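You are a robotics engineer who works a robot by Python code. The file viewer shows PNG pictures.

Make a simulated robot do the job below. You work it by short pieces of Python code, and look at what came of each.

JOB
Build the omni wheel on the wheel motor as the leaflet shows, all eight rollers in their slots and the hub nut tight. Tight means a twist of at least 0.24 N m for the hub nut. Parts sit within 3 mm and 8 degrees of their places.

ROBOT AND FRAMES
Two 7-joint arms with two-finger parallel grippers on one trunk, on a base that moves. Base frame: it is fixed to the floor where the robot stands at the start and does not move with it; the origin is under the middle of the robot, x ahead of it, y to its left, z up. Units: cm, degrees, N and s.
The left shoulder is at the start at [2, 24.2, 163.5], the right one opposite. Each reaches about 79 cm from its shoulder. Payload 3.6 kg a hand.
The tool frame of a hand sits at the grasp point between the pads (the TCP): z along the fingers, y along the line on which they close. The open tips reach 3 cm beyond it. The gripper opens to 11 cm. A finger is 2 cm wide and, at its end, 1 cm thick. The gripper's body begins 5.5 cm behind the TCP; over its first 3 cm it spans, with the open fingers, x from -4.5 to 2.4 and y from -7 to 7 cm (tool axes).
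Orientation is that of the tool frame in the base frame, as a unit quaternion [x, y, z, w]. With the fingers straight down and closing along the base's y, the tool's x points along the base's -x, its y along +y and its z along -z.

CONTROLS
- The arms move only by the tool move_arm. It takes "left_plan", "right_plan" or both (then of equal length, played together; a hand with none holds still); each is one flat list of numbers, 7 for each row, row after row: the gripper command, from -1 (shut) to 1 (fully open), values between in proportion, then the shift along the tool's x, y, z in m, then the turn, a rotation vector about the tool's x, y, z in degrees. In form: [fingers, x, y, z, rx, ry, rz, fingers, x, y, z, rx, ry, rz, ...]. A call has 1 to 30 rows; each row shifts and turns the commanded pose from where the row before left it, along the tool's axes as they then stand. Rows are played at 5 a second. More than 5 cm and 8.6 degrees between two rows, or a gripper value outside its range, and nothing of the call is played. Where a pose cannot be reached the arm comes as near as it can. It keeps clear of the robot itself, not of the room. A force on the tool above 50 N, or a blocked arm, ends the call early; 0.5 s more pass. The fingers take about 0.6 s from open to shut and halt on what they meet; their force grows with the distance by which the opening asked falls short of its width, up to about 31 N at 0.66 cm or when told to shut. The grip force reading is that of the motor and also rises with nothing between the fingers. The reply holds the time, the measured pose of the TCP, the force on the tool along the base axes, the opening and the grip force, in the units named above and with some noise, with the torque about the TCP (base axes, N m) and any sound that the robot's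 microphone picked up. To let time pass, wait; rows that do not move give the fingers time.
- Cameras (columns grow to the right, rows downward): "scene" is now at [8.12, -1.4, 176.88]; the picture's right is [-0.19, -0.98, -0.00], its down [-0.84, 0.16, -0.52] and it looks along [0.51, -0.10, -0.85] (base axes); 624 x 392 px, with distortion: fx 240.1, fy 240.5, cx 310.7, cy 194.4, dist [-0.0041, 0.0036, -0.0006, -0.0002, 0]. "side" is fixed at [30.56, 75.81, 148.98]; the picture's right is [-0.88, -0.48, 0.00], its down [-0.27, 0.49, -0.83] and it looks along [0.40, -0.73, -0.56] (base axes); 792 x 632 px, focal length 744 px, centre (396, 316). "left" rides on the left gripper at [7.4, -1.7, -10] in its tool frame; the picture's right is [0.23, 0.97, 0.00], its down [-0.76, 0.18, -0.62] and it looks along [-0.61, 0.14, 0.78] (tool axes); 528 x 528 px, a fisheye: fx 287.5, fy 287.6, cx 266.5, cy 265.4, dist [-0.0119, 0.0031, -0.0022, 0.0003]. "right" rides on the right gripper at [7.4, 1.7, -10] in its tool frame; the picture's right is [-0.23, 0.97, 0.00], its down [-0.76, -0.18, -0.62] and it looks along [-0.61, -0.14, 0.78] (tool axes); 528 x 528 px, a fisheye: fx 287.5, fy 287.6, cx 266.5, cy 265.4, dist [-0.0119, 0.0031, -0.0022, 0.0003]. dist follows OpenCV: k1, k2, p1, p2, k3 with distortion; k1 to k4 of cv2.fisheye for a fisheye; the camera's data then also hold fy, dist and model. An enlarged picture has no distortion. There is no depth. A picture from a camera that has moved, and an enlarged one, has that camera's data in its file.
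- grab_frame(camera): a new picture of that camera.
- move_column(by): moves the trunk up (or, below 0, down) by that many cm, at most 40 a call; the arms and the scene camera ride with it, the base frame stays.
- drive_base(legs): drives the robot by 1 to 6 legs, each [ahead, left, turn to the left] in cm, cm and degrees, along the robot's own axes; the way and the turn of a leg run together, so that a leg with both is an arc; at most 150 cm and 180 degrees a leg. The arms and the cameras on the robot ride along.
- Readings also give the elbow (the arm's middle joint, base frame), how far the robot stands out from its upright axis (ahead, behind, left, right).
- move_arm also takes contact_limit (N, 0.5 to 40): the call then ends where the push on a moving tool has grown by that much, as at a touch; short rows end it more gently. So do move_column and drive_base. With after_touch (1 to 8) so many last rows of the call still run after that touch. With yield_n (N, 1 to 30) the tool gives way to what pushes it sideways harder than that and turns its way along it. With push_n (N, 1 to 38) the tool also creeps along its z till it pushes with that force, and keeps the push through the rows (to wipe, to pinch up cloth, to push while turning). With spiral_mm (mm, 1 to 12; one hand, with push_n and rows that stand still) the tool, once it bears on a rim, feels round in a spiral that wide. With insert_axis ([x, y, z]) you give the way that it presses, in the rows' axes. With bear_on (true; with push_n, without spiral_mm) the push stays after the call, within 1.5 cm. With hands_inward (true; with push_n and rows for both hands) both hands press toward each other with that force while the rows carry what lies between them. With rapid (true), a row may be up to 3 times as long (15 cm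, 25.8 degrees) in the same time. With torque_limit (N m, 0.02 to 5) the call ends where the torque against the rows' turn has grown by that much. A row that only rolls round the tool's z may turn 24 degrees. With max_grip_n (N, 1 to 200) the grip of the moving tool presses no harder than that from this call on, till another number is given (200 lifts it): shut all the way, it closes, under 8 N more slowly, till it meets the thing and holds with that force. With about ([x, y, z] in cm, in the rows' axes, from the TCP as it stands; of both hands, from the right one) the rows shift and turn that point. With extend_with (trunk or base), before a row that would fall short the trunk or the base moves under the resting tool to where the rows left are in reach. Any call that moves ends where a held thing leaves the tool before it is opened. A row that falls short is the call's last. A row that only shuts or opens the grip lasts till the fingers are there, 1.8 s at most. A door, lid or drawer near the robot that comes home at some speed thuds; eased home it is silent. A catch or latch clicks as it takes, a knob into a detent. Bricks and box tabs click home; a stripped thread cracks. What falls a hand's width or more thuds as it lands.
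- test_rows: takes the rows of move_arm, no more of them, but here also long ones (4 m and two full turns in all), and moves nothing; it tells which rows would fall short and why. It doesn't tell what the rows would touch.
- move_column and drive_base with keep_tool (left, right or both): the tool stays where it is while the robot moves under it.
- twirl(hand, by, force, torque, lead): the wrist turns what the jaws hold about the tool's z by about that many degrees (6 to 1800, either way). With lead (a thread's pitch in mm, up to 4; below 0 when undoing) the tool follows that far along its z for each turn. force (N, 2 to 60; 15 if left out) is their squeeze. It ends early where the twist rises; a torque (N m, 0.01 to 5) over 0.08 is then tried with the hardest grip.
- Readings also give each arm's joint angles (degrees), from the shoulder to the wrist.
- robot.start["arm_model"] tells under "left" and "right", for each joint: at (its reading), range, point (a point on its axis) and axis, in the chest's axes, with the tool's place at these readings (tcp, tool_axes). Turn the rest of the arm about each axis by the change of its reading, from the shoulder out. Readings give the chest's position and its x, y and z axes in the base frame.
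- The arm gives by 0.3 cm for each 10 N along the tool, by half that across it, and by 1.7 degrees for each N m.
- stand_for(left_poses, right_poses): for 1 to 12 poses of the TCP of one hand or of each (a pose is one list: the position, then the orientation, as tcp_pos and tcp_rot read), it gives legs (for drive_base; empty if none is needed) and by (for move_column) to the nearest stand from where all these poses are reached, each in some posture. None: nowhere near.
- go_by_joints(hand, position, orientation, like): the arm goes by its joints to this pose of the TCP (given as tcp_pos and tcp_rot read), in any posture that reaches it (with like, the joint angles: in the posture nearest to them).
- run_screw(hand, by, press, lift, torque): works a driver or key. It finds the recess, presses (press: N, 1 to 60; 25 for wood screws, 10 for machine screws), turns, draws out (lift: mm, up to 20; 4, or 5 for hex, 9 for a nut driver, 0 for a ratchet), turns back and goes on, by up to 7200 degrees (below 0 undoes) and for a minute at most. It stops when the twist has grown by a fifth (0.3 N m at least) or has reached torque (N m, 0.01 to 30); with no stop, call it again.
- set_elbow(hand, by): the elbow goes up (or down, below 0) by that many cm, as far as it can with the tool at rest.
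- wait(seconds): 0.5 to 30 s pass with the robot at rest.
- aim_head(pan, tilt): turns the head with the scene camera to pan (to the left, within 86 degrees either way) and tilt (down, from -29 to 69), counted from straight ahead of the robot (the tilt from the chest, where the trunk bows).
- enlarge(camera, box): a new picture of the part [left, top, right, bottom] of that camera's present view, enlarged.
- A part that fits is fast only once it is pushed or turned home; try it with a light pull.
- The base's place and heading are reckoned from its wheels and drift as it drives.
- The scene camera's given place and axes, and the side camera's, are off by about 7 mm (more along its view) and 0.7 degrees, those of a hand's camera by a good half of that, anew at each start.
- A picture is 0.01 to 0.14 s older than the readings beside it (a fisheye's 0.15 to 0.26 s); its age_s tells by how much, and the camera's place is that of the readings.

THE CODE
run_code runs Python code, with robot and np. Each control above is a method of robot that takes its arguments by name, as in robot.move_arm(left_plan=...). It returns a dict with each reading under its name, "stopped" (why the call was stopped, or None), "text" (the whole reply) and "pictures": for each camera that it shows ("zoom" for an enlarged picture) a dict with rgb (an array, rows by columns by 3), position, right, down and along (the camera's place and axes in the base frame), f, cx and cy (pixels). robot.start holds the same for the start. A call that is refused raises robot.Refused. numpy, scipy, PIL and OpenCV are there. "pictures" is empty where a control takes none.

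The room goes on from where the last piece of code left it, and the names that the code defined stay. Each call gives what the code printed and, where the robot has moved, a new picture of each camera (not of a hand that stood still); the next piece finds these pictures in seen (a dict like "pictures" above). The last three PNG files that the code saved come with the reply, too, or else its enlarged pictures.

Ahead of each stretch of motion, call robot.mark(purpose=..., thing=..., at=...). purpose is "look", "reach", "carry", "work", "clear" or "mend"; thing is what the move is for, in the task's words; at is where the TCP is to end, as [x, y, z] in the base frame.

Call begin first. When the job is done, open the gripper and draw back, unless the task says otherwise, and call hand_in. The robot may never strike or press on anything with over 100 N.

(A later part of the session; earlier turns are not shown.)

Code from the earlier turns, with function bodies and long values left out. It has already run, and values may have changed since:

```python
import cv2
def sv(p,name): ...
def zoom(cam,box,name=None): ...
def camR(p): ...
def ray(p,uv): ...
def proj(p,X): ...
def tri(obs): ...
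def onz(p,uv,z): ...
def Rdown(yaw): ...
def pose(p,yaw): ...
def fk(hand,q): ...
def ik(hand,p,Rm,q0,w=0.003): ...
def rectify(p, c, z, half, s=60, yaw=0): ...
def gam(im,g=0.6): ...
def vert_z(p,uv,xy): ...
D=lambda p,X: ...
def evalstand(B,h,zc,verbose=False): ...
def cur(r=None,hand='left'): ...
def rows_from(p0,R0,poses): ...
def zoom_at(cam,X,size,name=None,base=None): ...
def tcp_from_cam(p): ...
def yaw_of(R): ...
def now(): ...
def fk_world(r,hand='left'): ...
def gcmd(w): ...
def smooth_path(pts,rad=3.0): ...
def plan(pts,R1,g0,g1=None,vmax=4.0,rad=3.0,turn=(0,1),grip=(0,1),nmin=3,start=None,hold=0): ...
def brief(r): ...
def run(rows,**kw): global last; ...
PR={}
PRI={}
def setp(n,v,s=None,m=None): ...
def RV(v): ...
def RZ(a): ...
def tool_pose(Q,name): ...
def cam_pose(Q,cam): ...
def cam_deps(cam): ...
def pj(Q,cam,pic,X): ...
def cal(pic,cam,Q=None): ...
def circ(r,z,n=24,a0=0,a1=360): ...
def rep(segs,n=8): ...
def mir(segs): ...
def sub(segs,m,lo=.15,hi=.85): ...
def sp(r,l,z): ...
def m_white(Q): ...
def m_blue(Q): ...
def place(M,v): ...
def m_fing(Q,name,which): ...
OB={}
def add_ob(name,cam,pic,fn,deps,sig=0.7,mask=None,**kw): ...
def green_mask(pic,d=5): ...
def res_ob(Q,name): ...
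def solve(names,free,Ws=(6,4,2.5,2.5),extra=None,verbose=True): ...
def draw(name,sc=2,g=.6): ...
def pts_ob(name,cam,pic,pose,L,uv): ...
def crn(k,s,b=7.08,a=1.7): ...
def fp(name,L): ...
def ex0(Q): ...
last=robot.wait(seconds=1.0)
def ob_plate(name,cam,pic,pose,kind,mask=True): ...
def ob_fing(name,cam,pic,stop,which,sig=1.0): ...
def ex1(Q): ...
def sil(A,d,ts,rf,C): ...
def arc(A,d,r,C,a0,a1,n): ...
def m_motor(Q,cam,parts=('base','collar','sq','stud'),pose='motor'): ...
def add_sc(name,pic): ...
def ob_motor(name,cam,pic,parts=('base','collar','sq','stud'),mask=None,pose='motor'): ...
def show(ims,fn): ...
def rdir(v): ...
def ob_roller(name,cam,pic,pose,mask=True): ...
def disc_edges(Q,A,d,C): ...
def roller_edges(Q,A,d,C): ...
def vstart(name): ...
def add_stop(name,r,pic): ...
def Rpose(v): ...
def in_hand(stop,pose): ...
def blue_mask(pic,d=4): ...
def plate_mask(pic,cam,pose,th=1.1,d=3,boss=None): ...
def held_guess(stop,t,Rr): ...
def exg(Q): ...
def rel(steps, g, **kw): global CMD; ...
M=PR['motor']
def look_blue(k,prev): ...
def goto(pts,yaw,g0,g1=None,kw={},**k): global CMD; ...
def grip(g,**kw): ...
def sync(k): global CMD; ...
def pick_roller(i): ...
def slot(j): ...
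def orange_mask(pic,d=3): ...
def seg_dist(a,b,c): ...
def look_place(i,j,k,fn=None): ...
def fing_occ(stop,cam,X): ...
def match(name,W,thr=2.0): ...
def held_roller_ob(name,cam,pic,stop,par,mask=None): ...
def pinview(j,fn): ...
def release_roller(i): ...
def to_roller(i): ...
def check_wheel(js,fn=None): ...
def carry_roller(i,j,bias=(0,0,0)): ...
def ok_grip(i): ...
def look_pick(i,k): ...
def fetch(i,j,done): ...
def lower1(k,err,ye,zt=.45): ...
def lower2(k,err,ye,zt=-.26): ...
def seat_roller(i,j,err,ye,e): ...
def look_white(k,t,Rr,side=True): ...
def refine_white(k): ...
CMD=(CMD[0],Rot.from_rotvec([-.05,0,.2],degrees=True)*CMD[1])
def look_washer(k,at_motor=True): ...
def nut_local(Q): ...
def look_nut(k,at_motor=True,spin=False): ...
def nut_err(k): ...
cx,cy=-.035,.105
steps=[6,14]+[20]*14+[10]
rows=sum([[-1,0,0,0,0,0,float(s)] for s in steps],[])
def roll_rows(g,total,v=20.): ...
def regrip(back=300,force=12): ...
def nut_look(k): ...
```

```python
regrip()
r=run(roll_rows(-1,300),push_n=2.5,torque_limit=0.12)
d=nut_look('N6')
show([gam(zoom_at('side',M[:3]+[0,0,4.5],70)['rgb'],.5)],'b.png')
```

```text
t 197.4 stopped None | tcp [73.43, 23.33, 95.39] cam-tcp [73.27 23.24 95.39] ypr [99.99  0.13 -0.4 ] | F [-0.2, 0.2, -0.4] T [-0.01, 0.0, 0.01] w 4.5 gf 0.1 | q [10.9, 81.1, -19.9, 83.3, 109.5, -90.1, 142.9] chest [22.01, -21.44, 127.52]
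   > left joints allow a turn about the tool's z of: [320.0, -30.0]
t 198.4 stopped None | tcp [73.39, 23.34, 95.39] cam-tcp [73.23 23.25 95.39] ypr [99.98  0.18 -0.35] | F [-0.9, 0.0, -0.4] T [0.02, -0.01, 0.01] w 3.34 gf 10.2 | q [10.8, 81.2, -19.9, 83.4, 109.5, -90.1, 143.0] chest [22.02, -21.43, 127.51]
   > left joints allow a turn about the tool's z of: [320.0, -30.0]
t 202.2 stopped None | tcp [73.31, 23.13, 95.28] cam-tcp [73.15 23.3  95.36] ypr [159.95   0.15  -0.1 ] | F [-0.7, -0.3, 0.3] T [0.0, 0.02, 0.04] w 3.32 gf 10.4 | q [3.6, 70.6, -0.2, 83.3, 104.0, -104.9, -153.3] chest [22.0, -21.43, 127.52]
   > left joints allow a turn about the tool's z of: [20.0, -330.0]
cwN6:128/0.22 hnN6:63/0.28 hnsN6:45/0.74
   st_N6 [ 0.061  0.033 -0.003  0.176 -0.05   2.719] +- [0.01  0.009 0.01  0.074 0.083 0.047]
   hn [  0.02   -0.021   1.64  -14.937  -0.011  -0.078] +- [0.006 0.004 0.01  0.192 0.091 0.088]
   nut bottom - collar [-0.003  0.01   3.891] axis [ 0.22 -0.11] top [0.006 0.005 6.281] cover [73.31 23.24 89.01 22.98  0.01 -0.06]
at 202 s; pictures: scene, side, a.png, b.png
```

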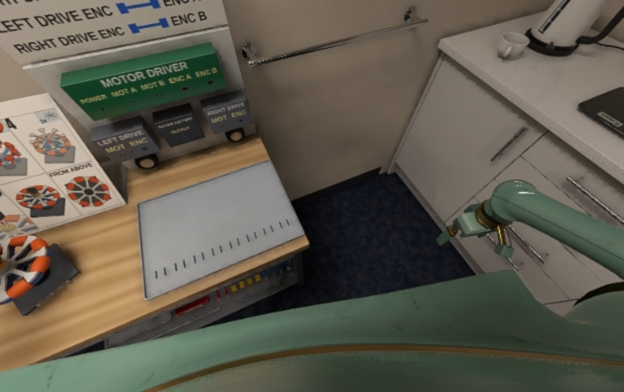

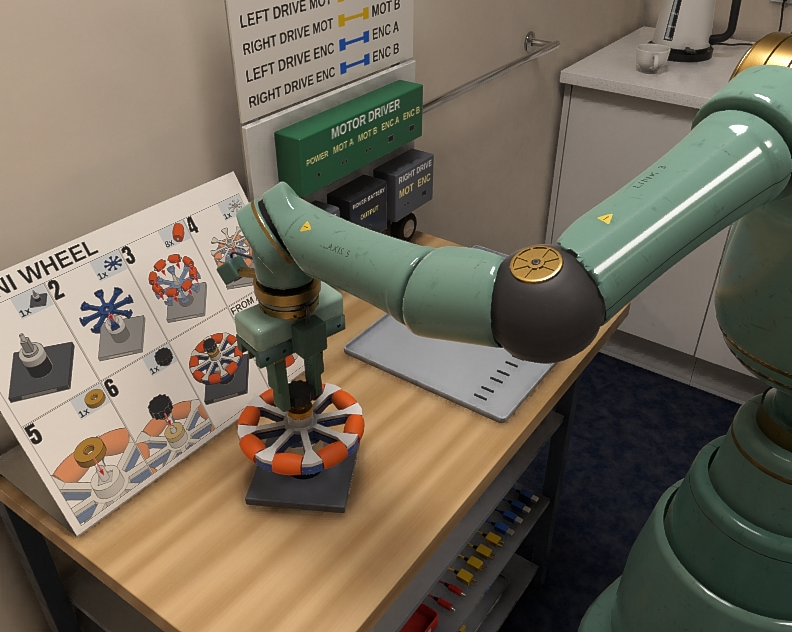

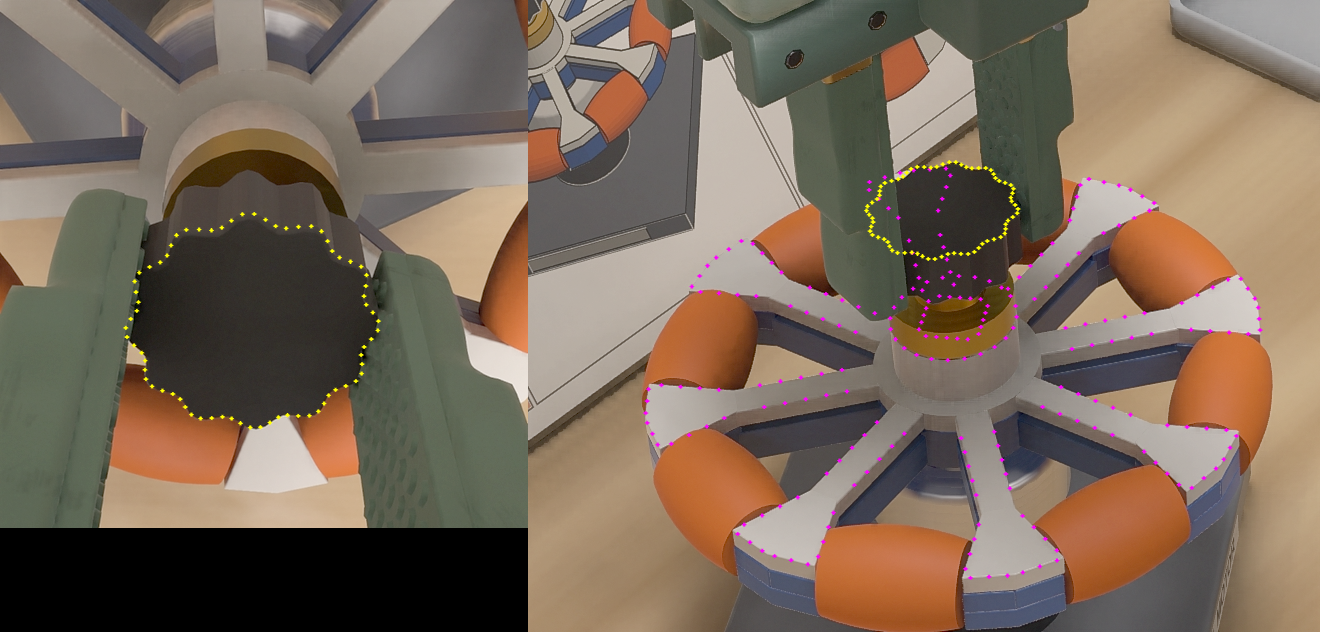

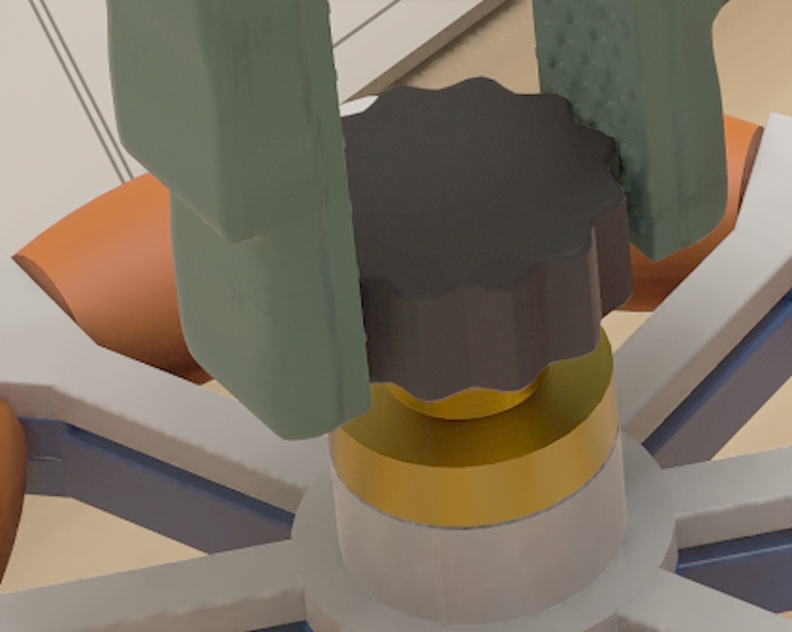

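```python
regrip()
r=run(roll_rows(-1,300,15),push_n=2.5,torque_limit=0.1)
d=nut_look('N7')
```

```text
t 206.3 stopped None | tcp [73.28, 23.21, 95.34] cam-tcp [73.25 23.21 95.2 ] ypr [99.95  0.05 -0.32] | F [-0.4, -0.1, -0.6] T [0.02, 0.02, 0.01] w 4.52 gf 0.1 | q [15.6, 82.5, -26.8, 83.2, 110.3, -87.6, 142.0] chest [22.02, -21.43, 127.54]
   > left joints allow a turn about the tool's z of: [320.0, -30.0]
t 207.2 stopped None | tcp [73.23, 23.2, 95.31] cam-tcp [73.21 23.21 95.17] ypr [100.     0.1   -0.35] | F [-1.1, -0.1, 0.5] T [0.01, -0.02, -0.01] w 3.35 gf 10.0 | q [15.6, 82.5, -26.8, 83.2, 110.3, -87.5, 142.1] chest [22.01, -21.42, 127.54]
   > left joints allow a turn about the tool's z of: [320.0, -30.0]
t 212.0 stopped None | tcp [73.23, 23.3, 95.21] cam-tcp [73.15 23.18 95.11] ypr [159.67   0.19  -0.09] | F [-0.6, -0.4, 2.9] T [-0.01, 0.01, 0.04] w 3.32 gf 10.9 | q [5.3, 75.4, -8.0, 83.0, 106.2, -97.6, -155.4] chest [21.97, -21.46, 127.55]
   > left joints allow a turn about the tool's z of: [20.0, -330.0]
cwN7:128/0.24 hnN7:64/0.32 hnsN7:47/0.78
   st_N7 [ 0.111 -0.01   0.016  0.271 -0.076  2.673] +- [0.009 0.009 0.01  0.074 0.082 0.046]
   hn [ -0.004  -0.014   1.615 -14.684  -0.021  -0.107] +- [0.006 0.004 0.009 0.188 0.092 0.086]
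   nut bottom - collar [-0.016 -0.     3.779] axis [ 0.18 -0.23] top [-0.008 -0.01   6.169] cover [73.31 23.24 89.01 22.99  0.01 -0.06]
at 212 s; pictures: scene, side, a.png
```

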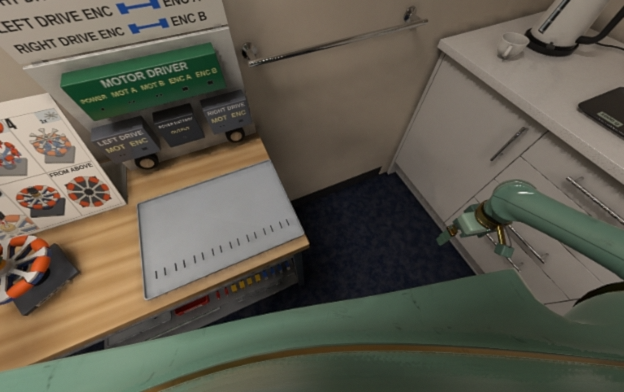

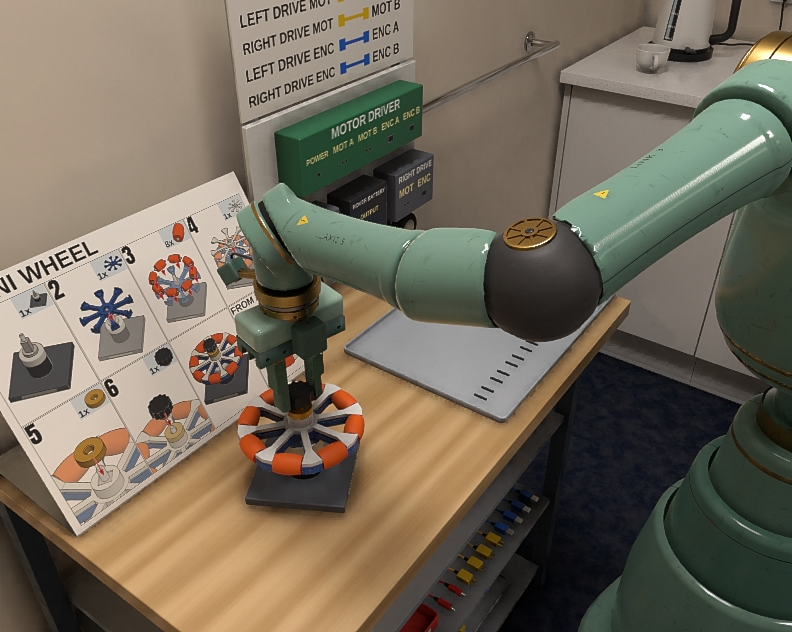

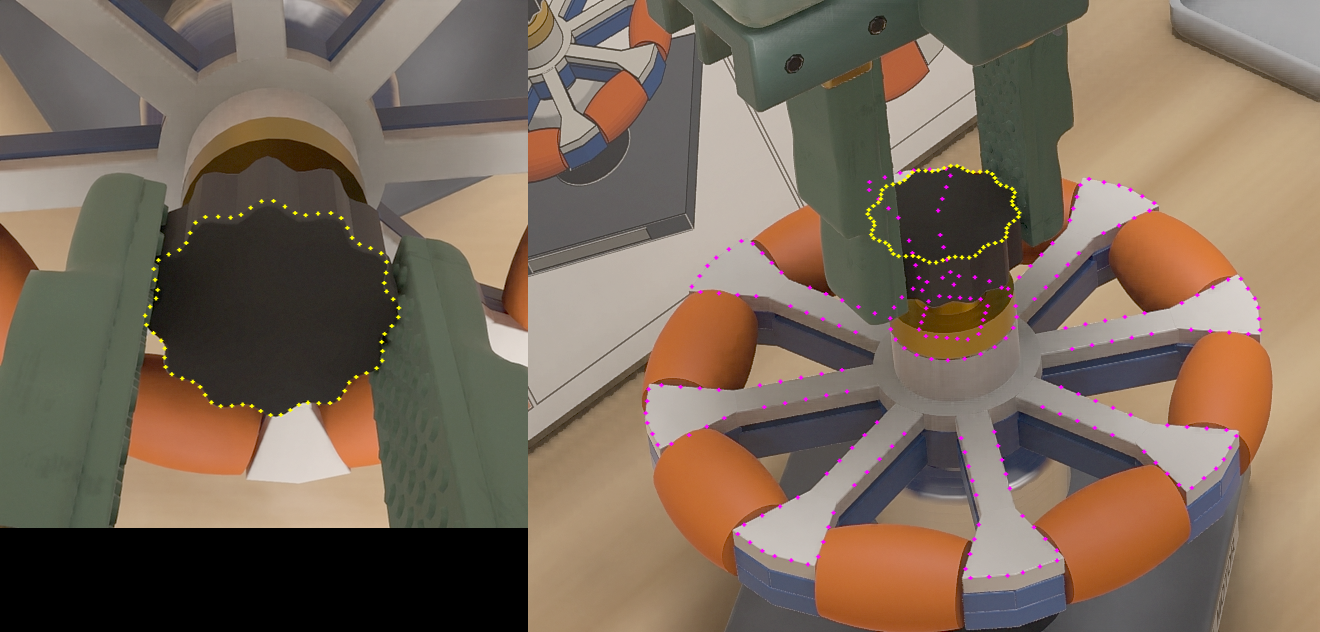

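```python
regrip(270,force=30)
T0=last['left_torque'][2]
r=run(roll_rows(-1,165,6),push_n=2.5,torque_limit=0.1)
d=nut_look('N8')
def motor_yaw():
    z=zoom_at('side',M[:3]+[0,0,-4],190); setp('mtmp',PR.get('mtmp',PR['motor']),[.3,.3,.01,5])
    m=np.zeros(z['rgb'].shape[:2],np.uint8); cv2.fillConvexPoly(m,cv2.convexHull(pj(PR,'side',z,np.vstack([circ(8,-.5).mean(1),circ(8,2).mean(1)])+M[:3]).round().astype(np.int32)),1)
    ob_motor('mtmp','side',z,('base',),mask=m>0,pose='mtmp'); solve(['mtmp'],['mtmp'],Ws=(6,3,2),verbose=False); print('   motor base moved',(PR['mtmp']-PR['motor']).round(2),len(res_ob(PR,'mtmp')))
motor_yaw()
```

```text
t 216.1 stopped None | tcp [73.28, 23.31, 95.2] cam-tcp [73.24 23.17 95.15] ypr [69.94  0.01 -0.16] | F [0.2, 0.5, -0.9] T [0.0, 0.0, 0.0] w 4.54 gf 0.1 | q [18.1, 82.7, -29.8, 82.9, 110.3, -87.0, 111.8] chest [22.01, -21.43, 127.54]
   > left joints allow a turn about the tool's z of: [290.0, -60.0]
t 217.2 stopped None | tcp [73.23, 23.32, 95.17] cam-tcp [73.19 23.19 95.11] ypr [69.96  0.1  -0.12] | F [0.2, -0.4, 1.2] T [0.04, -0.02, 0.04] w 3.29 gf 31.2 | q [18.0, 82.7, -29.8, 82.9, 110.4, -87.0, 111.8] chest [22.01, -21.45, 127.54]
   > left joints allow a turn about the tool's z of: [290.0, -60.0]
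t 223.6 stopped None | tcp [73.25, 23.15, 94.97] cam-tcp [73.21 23.14 95.1 ] ypr [-95.18  -0.05  -0.03] | F [-0.6, 0.6, 2.8] T [-0.01, 0.02, 0.04] w 3.29 gf 31.5 | q [11.7, 80.9, -21.3, 83.2, 108.8, -89.4, -52.3] chest [21.97, -21.45, 127.55]
   > left joints allow a turn about the tool's z of: [120.0, -220.0]
cwN8:131/0.23 hnN8:63/0.44 hnsN8:41/0.29
   st_N8 [0.071 0.101 0.041 0.174 0.024 0.727] +- [0.009 0.008 0.009 0.072 0.078 0.045]
   hn [  0.018  -0.022   1.554 -15.221   0.004  -0.029] +- [0.009 0.005 0.014 0.189 0.091 0.09 ]
   nut bottom - collar [-0.023  0.013  3.735] axis [-0.04 -0.09] top [-0.025  0.009  6.125] cover [73.31 23.24 89.01 22.96  0.01 -0.01]
   motor base moved [-0.06  0.04  0.   -0.09] 28
at 224 s; pictures: scene, left, side, a.png
```

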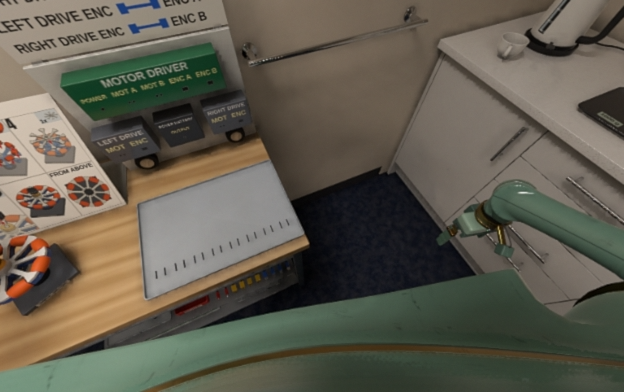

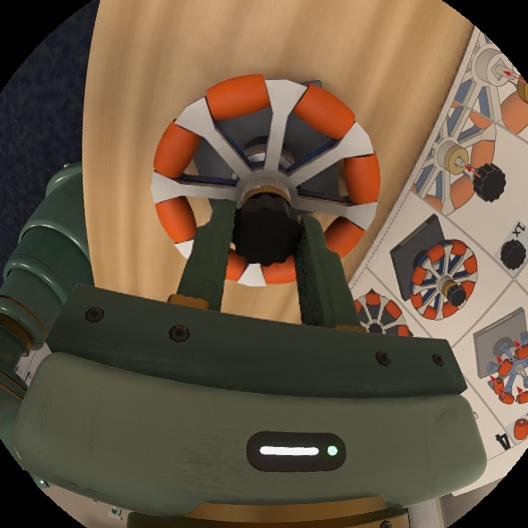

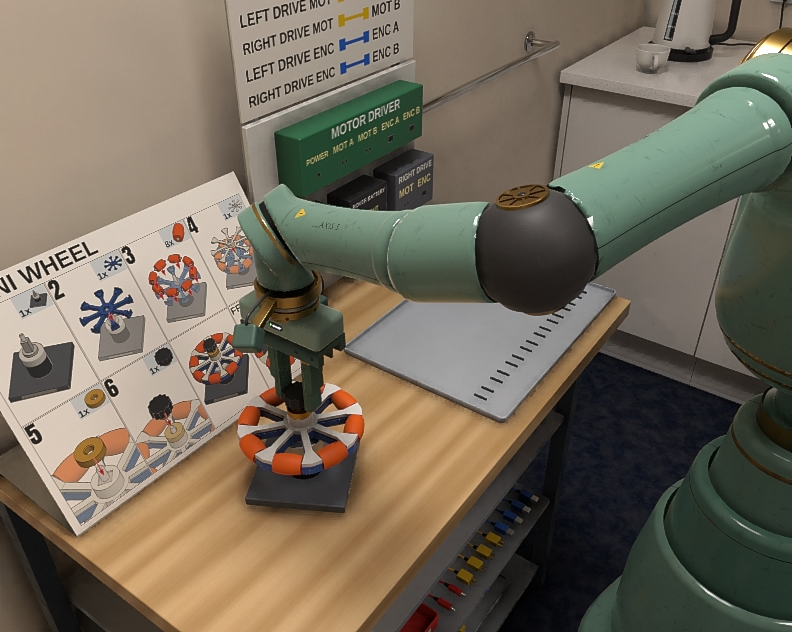

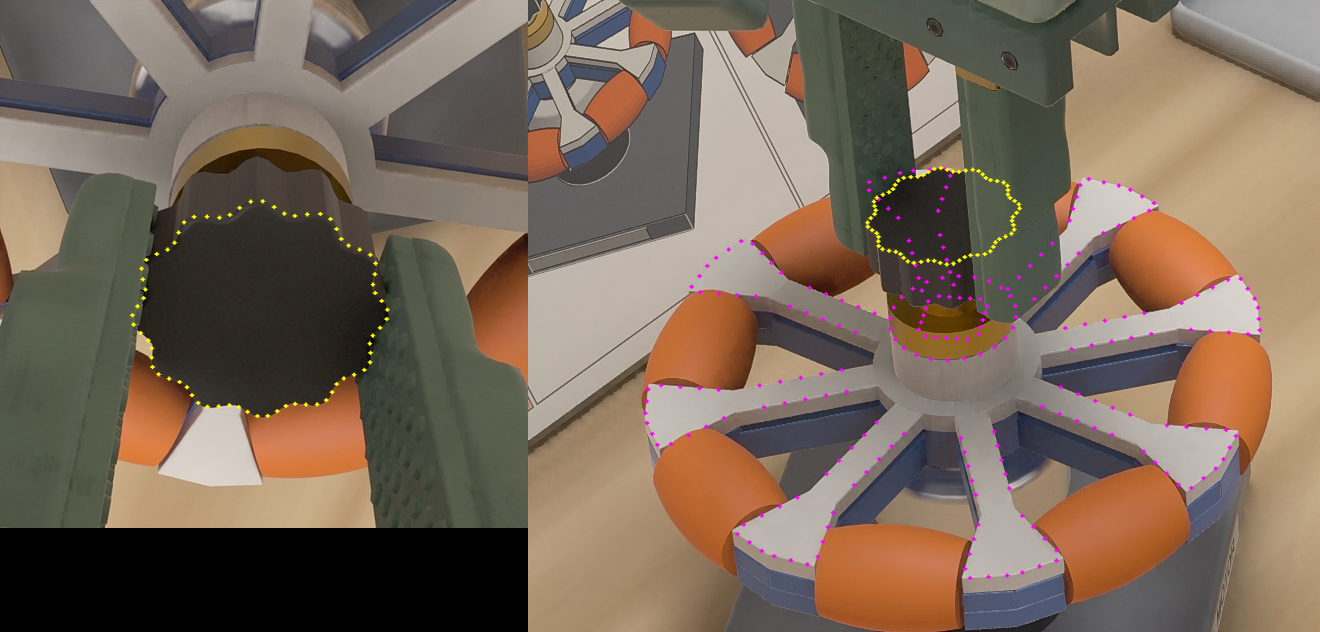

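```python
r=run(roll_rows(-1,105,5),push_n=2.5,torque_limit=0.1)
d=nut_look('N9'); motor_yaw()
```

```text
t 227.5 stopped stopped in row 16 (left hand): the torque grew by the amount asked; the commanded pose is now the measured one | tcp [73.24, 23.16, 94.95] cam-tcp [73.05 23.15 95.16] ypr [-163.04    0.01   -0.01] | F [-0.9, 0.3, 1.9] T [0.0, -0.05, -0.07] w 3.3 gf 31.4 | q [8.9, 79.6, -16.9, 83.2, 108.1, -91.4, -119.6] chest [21.99, -21.44, 127.54]
   > left joints allow a turn about the tool's z of: [50.0, -290.0]
   > stopped in row 16 (left hand): the torque grew by the amount asked; the commanded pose is now the measured one
cwN9:132/0.21 hnN9:64/0.67 hnsN9:20/1.13
   st_N9 [ 0.146  0.081  0.008  0.195 -0.049 -0.069] +- [0.011 0.01  0.009 0.08  0.093 0.044]
   hn [ -0.153   0.028   1.739 -15.447  -0.018   0.082] +- [0.007 0.004 0.012 0.233 0.095 0.094]
   nut bottom - collar [-0.148 -0.083  3.541] axis [-0.12 -0.18] top [-0.153 -0.09   5.931] cover [73.31 23.25 89.   22.95  0.   -0.02]
   motor base moved [-0.06  0.04  0.   -0.08] 28
at 227 s; pictures: scene, left, side, a.png
```

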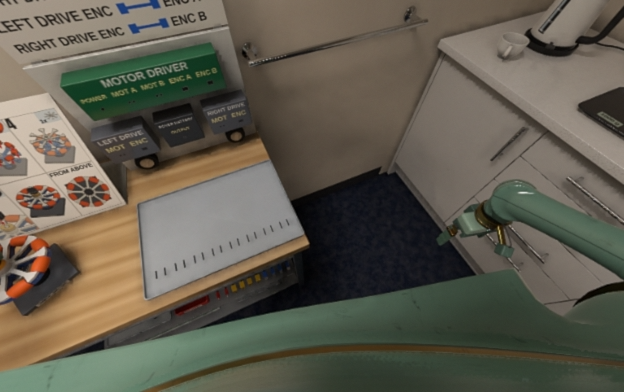

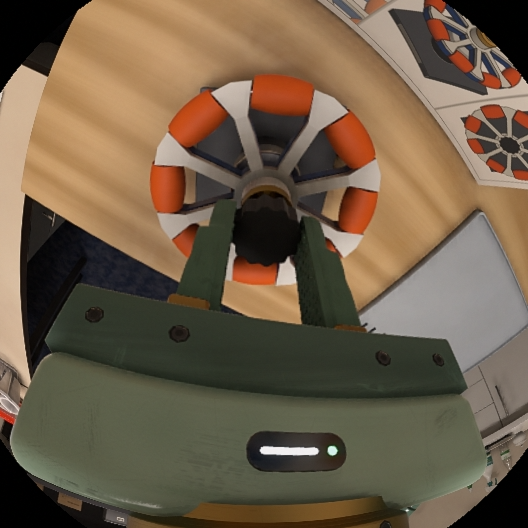

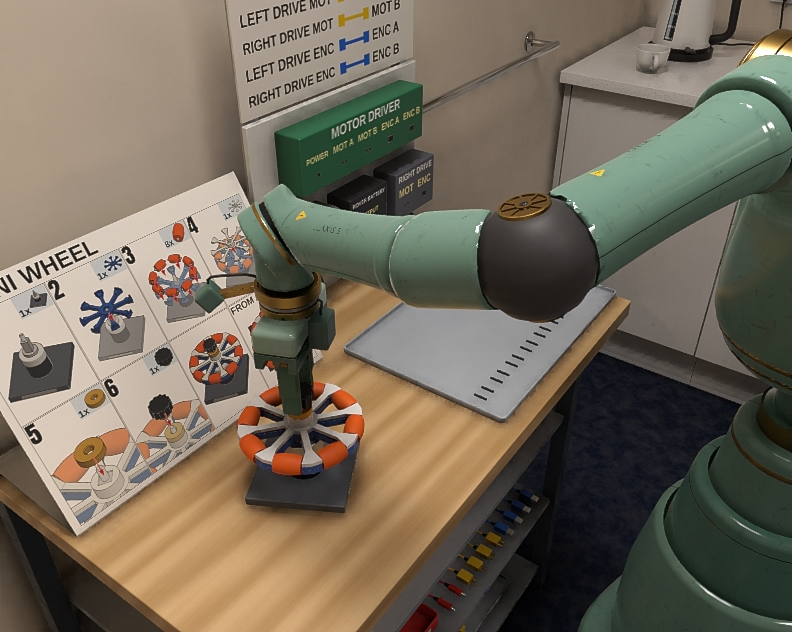

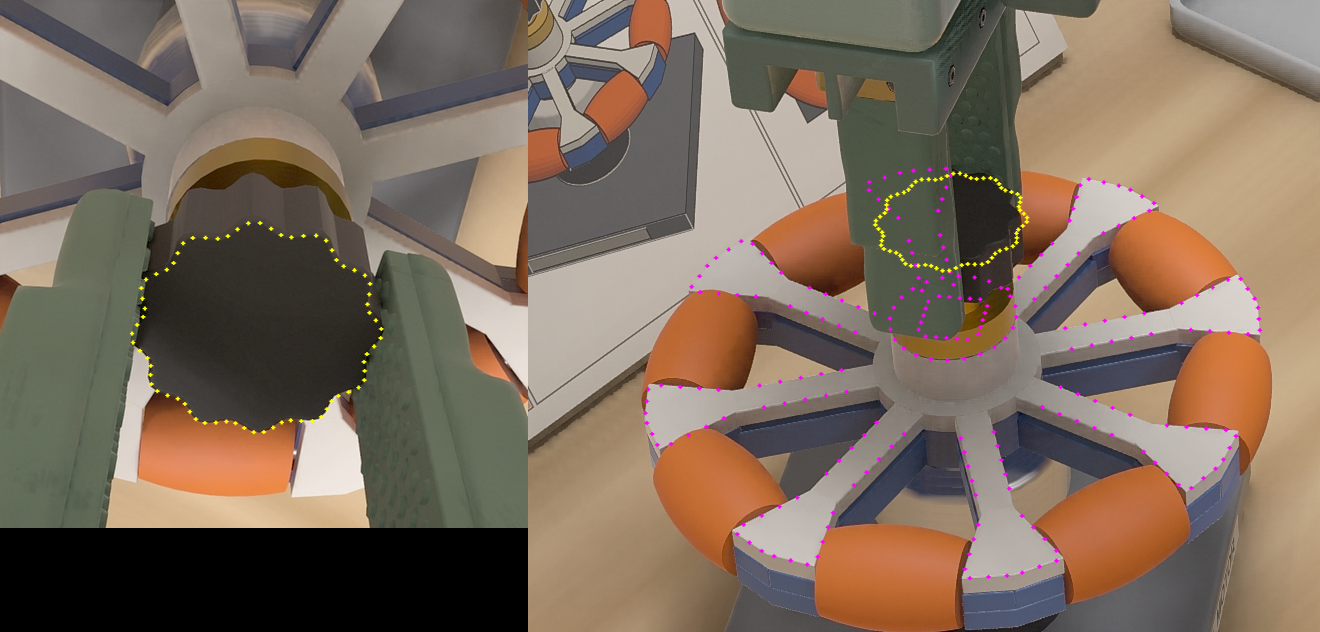

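```python
tot=0; hist=[]; step=2.0
while tot<42:
    Tz=last['left_torque'][2]; n=max(2,int(np.ceil(step/1.5)))
    r=run([-1,0,0,0,0,0,step/n]*n+[-1,0,0,0,0,0,0]*2,torque_limit=float(max(.12,.46-Tz)))
    tot+=step; T=r['left_torque'][2]; hist.append((tot,T))
    if r['stopped'] or T>=.31 or 'sound' in r['text'].lower(): break
    if len(hist)>=2:
        sl=max((hist[-1][1]-hist[0][1])/(hist[-1][0]-hist[0][0]),.008); step=float(np.clip((.34-T)/sl,1,10))
    else: step=3.0 if T<.22 else 1.5
print(hist); motor_yaw()
```

```text
t 228.3 stopped None | tcp [73.24, 23.16, 94.95] cam-tcp [73.17 23.16 95.02] ypr [-164.57   -0.01   -0.06] | F [0.0, -0.3, 1.5] T [-0.04, 0.02, 0.04] w 3.3 gf 31.2 | q [8.9, 79.5, -16.8, 83.2, 108.0, -91.5, -121.2] chest [21.99, -21.44, 127.54]
   > left joints allow a turn about the tool's z of: [50.0, -290.0]
t 229.2 stopped None | tcp [73.24, 23.16, 94.95] cam-tcp [73.18 23.08 95.12] ypr [-167.47   -0.03   -0.07] | F [-0.6, -0.2, 1.1] T [0.05, 0.05, 0.09] w 3.3 gf 30.7 | q [8.8, 79.4, -16.6, 83.1, 108.0, -91.6, -124.0] chest [21.99, -21.44, 127.54]
   > left joints allow a turn about the tool's z of: [50.0, -290.0]
t 231.5 stopped None | tcp [73.24, 23.16, 94.94] cam-tcp [73.19 23.16 94.97] ypr [-177.36    0.05   -0.01] | F [-3.2, 1.8, 1.2] T [-0.23, -0.09, 0.25] w 3.3 gf 31.1 | q [8.4, 79.1, -15.9, 83.1, 107.9, -92.0, -133.9] chest [21.99, -21.44, 127.54]
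   > left joints allow a turn about the tool's z of: [40.0, -300.0]
t 233.2 stopped None | tcp [73.24, 23.16, 94.94] cam-tcp [73.14 23.24 94.94] ypr [176.79   0.14  -0.11] | F [-2.8, 0.7, 3.0] T [-0.06, -0.08, 0.23] w 3.27 gf 31.4 | q [8.3, 78.9, -15.5, 83.1, 107.8, -92.4, -139.5] chest [21.99, -21.44, 127.54]
   > left joints allow a turn about the tool's z of: [30.0, -310.0]
t 235.1 stopped stopped in row 4 (left hand): the torque grew by the amount asked; the commanded pose is now the measured one | tcp [73.25, 23.16, 94.94] cam-tcp [73.29 23.1  95.05] ypr [172.21   0.11  -0.09] | F [-1.2, -0.5, 1.6] T [0.22, 0.06, -0.16] w 3.27 gf 31.0 | q [8.3, 78.7, -15.2, 83.0, 107.7, -92.8, -144.1] chest [21.99, -21.43, 127.54]
   > left joints allow a turn about the tool's z of: [30.0, -310.0]
   > stopped in row 4 (left hand): the torque grew by the amount asked; the commanded pose is now the measured one
[(2.0, 0.04), (5.0, 0.09), (15.0, 0.25), (20.571428571428573, 0.23), (30.571428571428573, -0.16)]
   motor base moved [-0.06  0.04  0.   -0.12] 28
at 235 s; pictures: scene, left, side, 806_zoom.png
```

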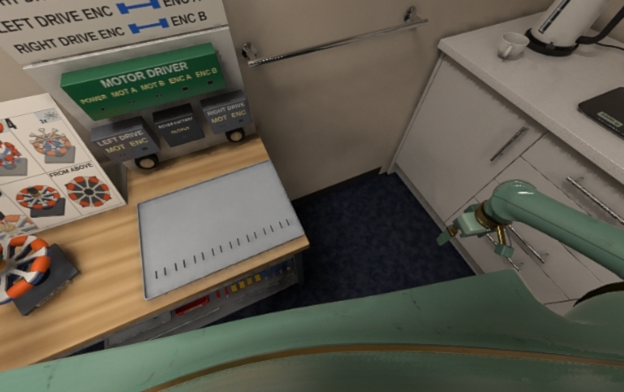

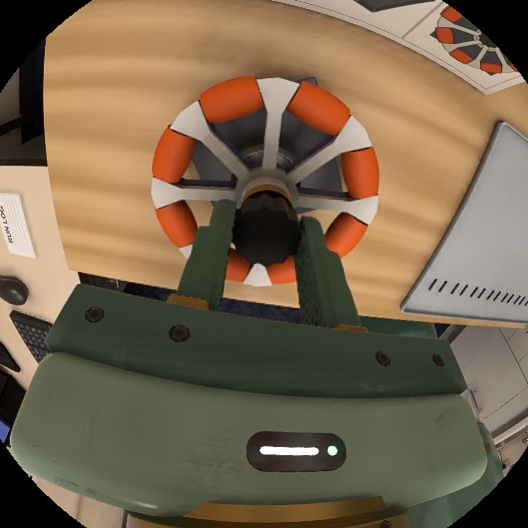

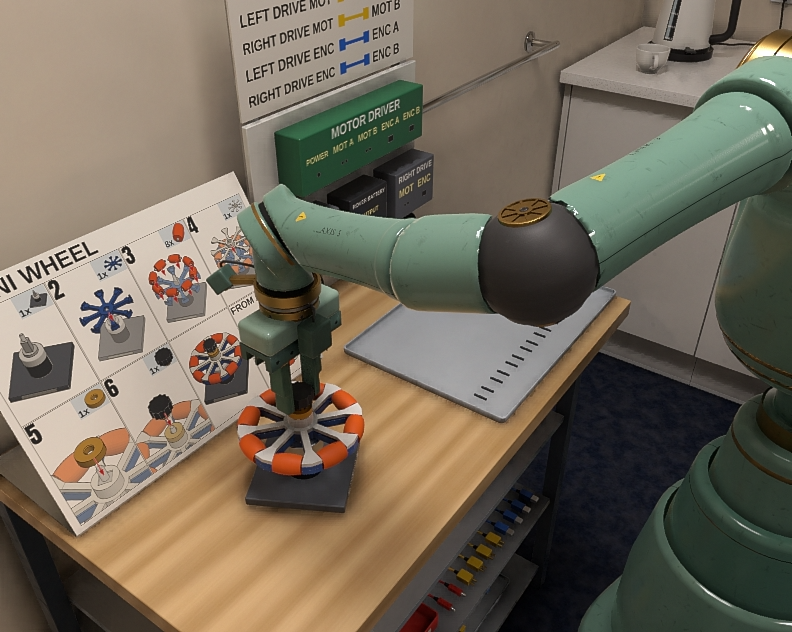

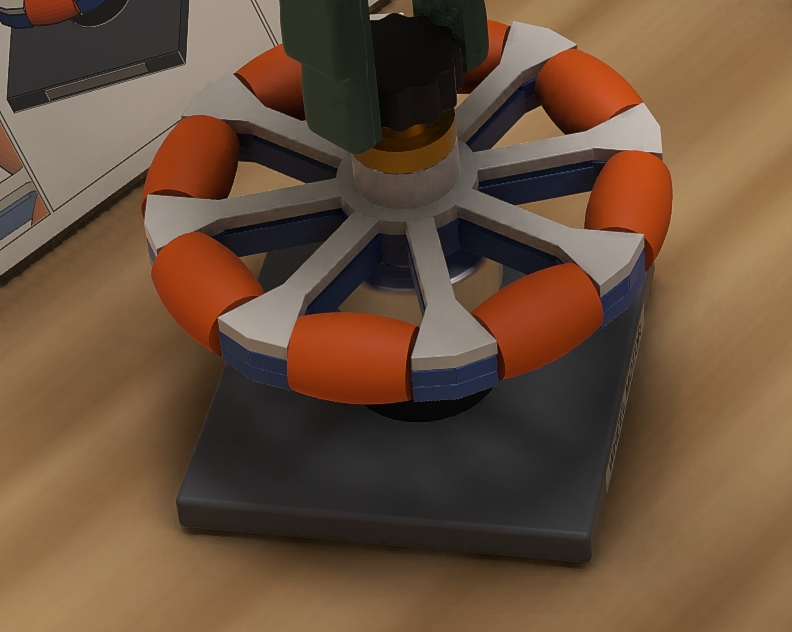

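```python
tot=0; hist=[]; step=1.0
while tot<4:
    r=run([-1,0,0,0,0,0,step/3]*3+[-1,0,0,0,0,0,0]*3)
    tot+=step; T=r['left_torque'][2]; hist.append((round(tot,2),T))
    if r['stopped'] or T>=.3 or 'crack' in r['text'].lower(): break
    step=.8 if T<.12 else .45
print(hist)
```

```text
t 236.4 stopped None | tcp [73.25, 23.16, 94.94] cam-tcp [73.23 23.08 95.06] ypr [172.12   0.24   0.03] | F [-1.2, 0.8, 1.9] T [0.04, 0.09, 0.42] w 3.28 gf 30.5 | q [8.4, 78.6, -15.3, 82.9, 107.7, -93.0, -144.1] chest [21.99, -21.44, 127.54]
   > left joints allow a turn about the tool's z of: [30.0, -320.0]
[(1.0, 0.42)]
at 236 s; pictures: scene, side
```

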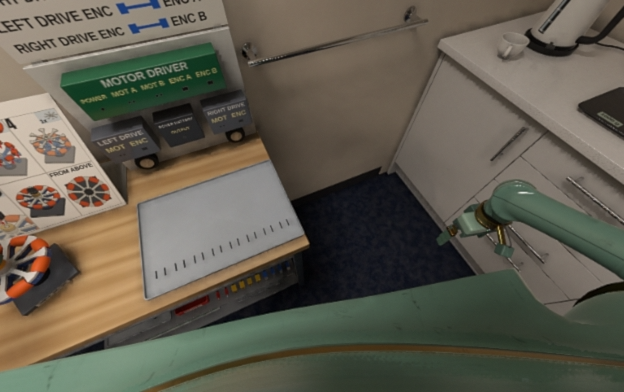

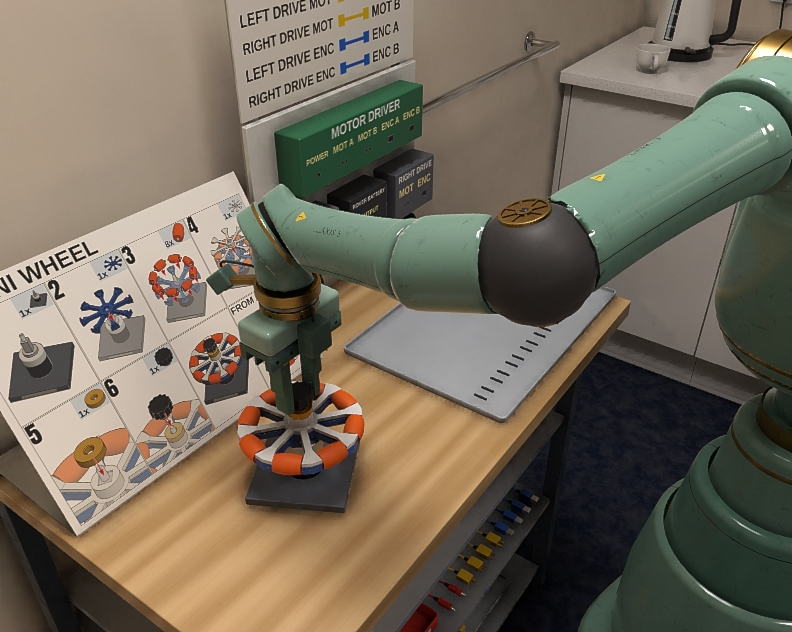

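```python
CMD=(np.array([73.3,23.25,95.0]),Rdown(171.3))
end=np.array([63,8,102.])
robot.mark(purpose='clear',thing='hub nut',at=end.tolist())
rows=plan([[73.3,23.25,102],end],Rdown(171.3),1,start=CMD,vmax=3.5,rad=3.5); print(robot.test_rows(left_plan=rows)['text'])
grip(1,max_grip_n=200)
goto([[73.3,23.25,102],end],171.3,1,vmax=3.5,rad=3.5)
zw=zoom_at('side',M[:3]+[0,0,1.5],175)
ob_plate('coverS','side',zw,'cover','w'); OB['coverS']['mask']=orange_mask(zw,0); PRI['cover']=(PR['cover'].copy(),np.array([.3,.3,.3,3,2,2])); solve(['coverS'],['cover'],Ws=(4,3,2))
setp('nutF',[M[0],M[1],93.5,172.1-15],[.03,.03,.3,10]); add_ob('nutF','side',zw,lambda Q:place(nut_local(Q),Q['nutF']),['nutF','dn']); solve(['nutF'],['nutF'],Ws=(5,3,2))
print('nut bottom over collar',PR['nutF'][2]-2.39-M[2],'(washer top 3.74)')
for j in range(8):
    c,th,psi=slot(j); setp('s%d'%j,list(c-[0,0,.3])+[th+90,0],[.08,.08,.2,3,3]); ob_roller('s%d'%j,'side',zw,'s%d'%j,mask=False); OB['s%d'%j]['mask']=~orange_mask(zw,4)|plate_mask(zw,'side','cover',1.6,2,4.6)
    solve(['s%d'%j],['s%d'%j],Ws=(4,3,2),verbose=False); v=PR['s%d'%j]; print('  slot',j,(RZ(-th)@(v[:3]-c+[0,0,.32])).round(2),round(v[3]-th-90,1),round(v[4],1),len(res_ob(PR,'s%d'%j)))
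motor_yaw()
show([gam(zw['rgb'],.75),gam(zoom('side',[175,305,325,425])['rgb'],.75)],'a.png')
```

```text
every row is in reach
t 237.4 stopped None | tcp [73.29, 23.21, 95.01] cam-tcp [73.09 23.23 95.07] ypr [171.67   0.33  -0.02] | F [-0.8, -0.4, 0.1] T [-0.01, -0.01, 0.02] w 10.99 gf 0.0 | q [8.3, 78.7, -15.2, 83.0, 107.8, -92.9, -144.6] chest [22.01, -21.43, 127.54]
   > left joints allow a turn about the tool's z of: [30.0, -320.0]
t 239.9 stopped None | tcp [63.03, 7.91, 101.96] cam-tcp [ 63.19   7.92 102.14] ypr [171.69   0.24   0.03] | F [0.8, 0.3, 0.2] T [-0.02, -0.02, -0.01] w 10.99 gf 0.0 | q [-2.8, 99.6, -11.8, 126.0, 110.1, -81.8, -108.7] chest [22.01, -21.44, 127.54]
   > left joints allow a turn about the tool's z of: [60.0, -320.0]
coverS:200/0.25
   cover [73.324 23.237 88.996 22.904  0.003 -0.014] +- [0.023 0.028 0.032 0.035 0.045 0.045]
nutF:72/0.27
   nutF [ 73.311  23.241  93.471 157.062] +- [0.019 0.023 0.024 0.273]
nut bottom over collar 3.6868294149764296 (washer top 3.74)
  slot 0 [0.03 0.   0.01] 0.2 -0.5 23
  slot 1 [ 0.02 -0.02  0.  ] 0.5 0.7 27
  slot 2 [ 0.06 -0.03 -0.03] -0.1 -0.2 31
  slot 3 [-0.02 -0.01 -0.  ] -0.7 -0.8 25
  slot 4 [-0.05 -0.01 -0.01] 0.2 -0.1 26
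  slot 5 [ 0.    0.   -0.01] -0.3 0.4 18
  slot 6 [-0.01  0.02 -0.02] -0.4 -0.6 12
  slot 7 [0.03 0.02 0.  ] 0.8 -0.2 21
   motor base moved [-0.06  0.04  0.01 -0.06] 28
at 240 s; pictures: scene, left, side, a.png
```

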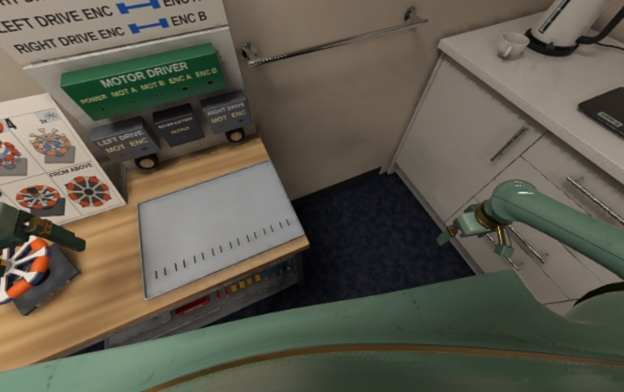

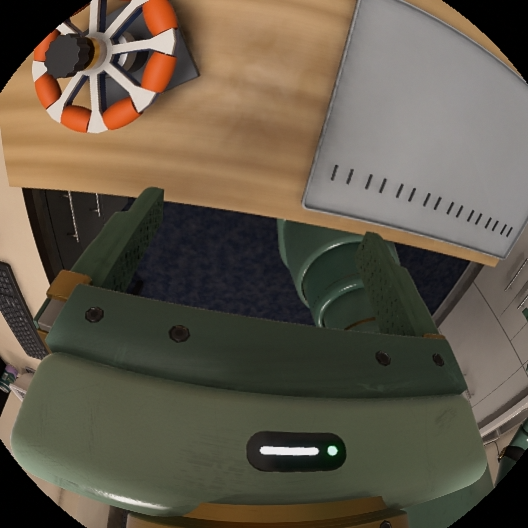

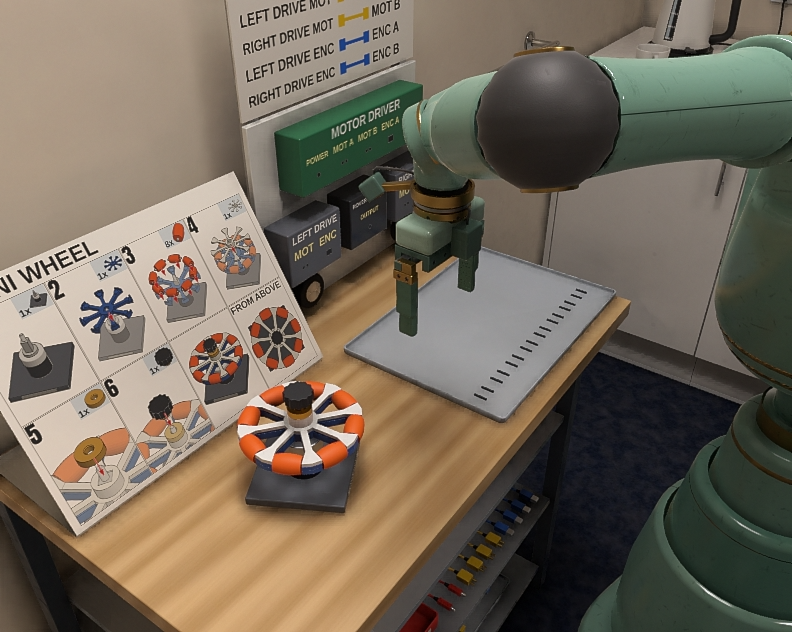

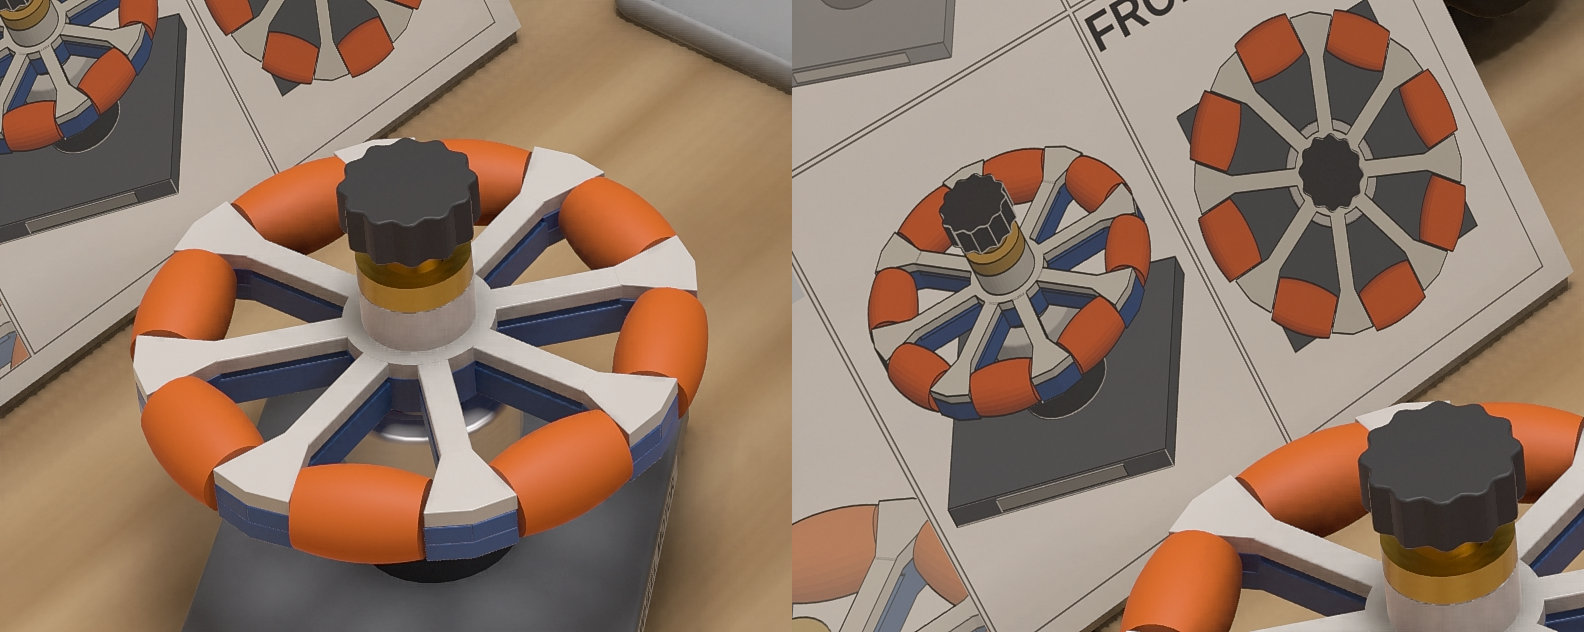

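Request:
hand_in()

```text
Handed in.
```

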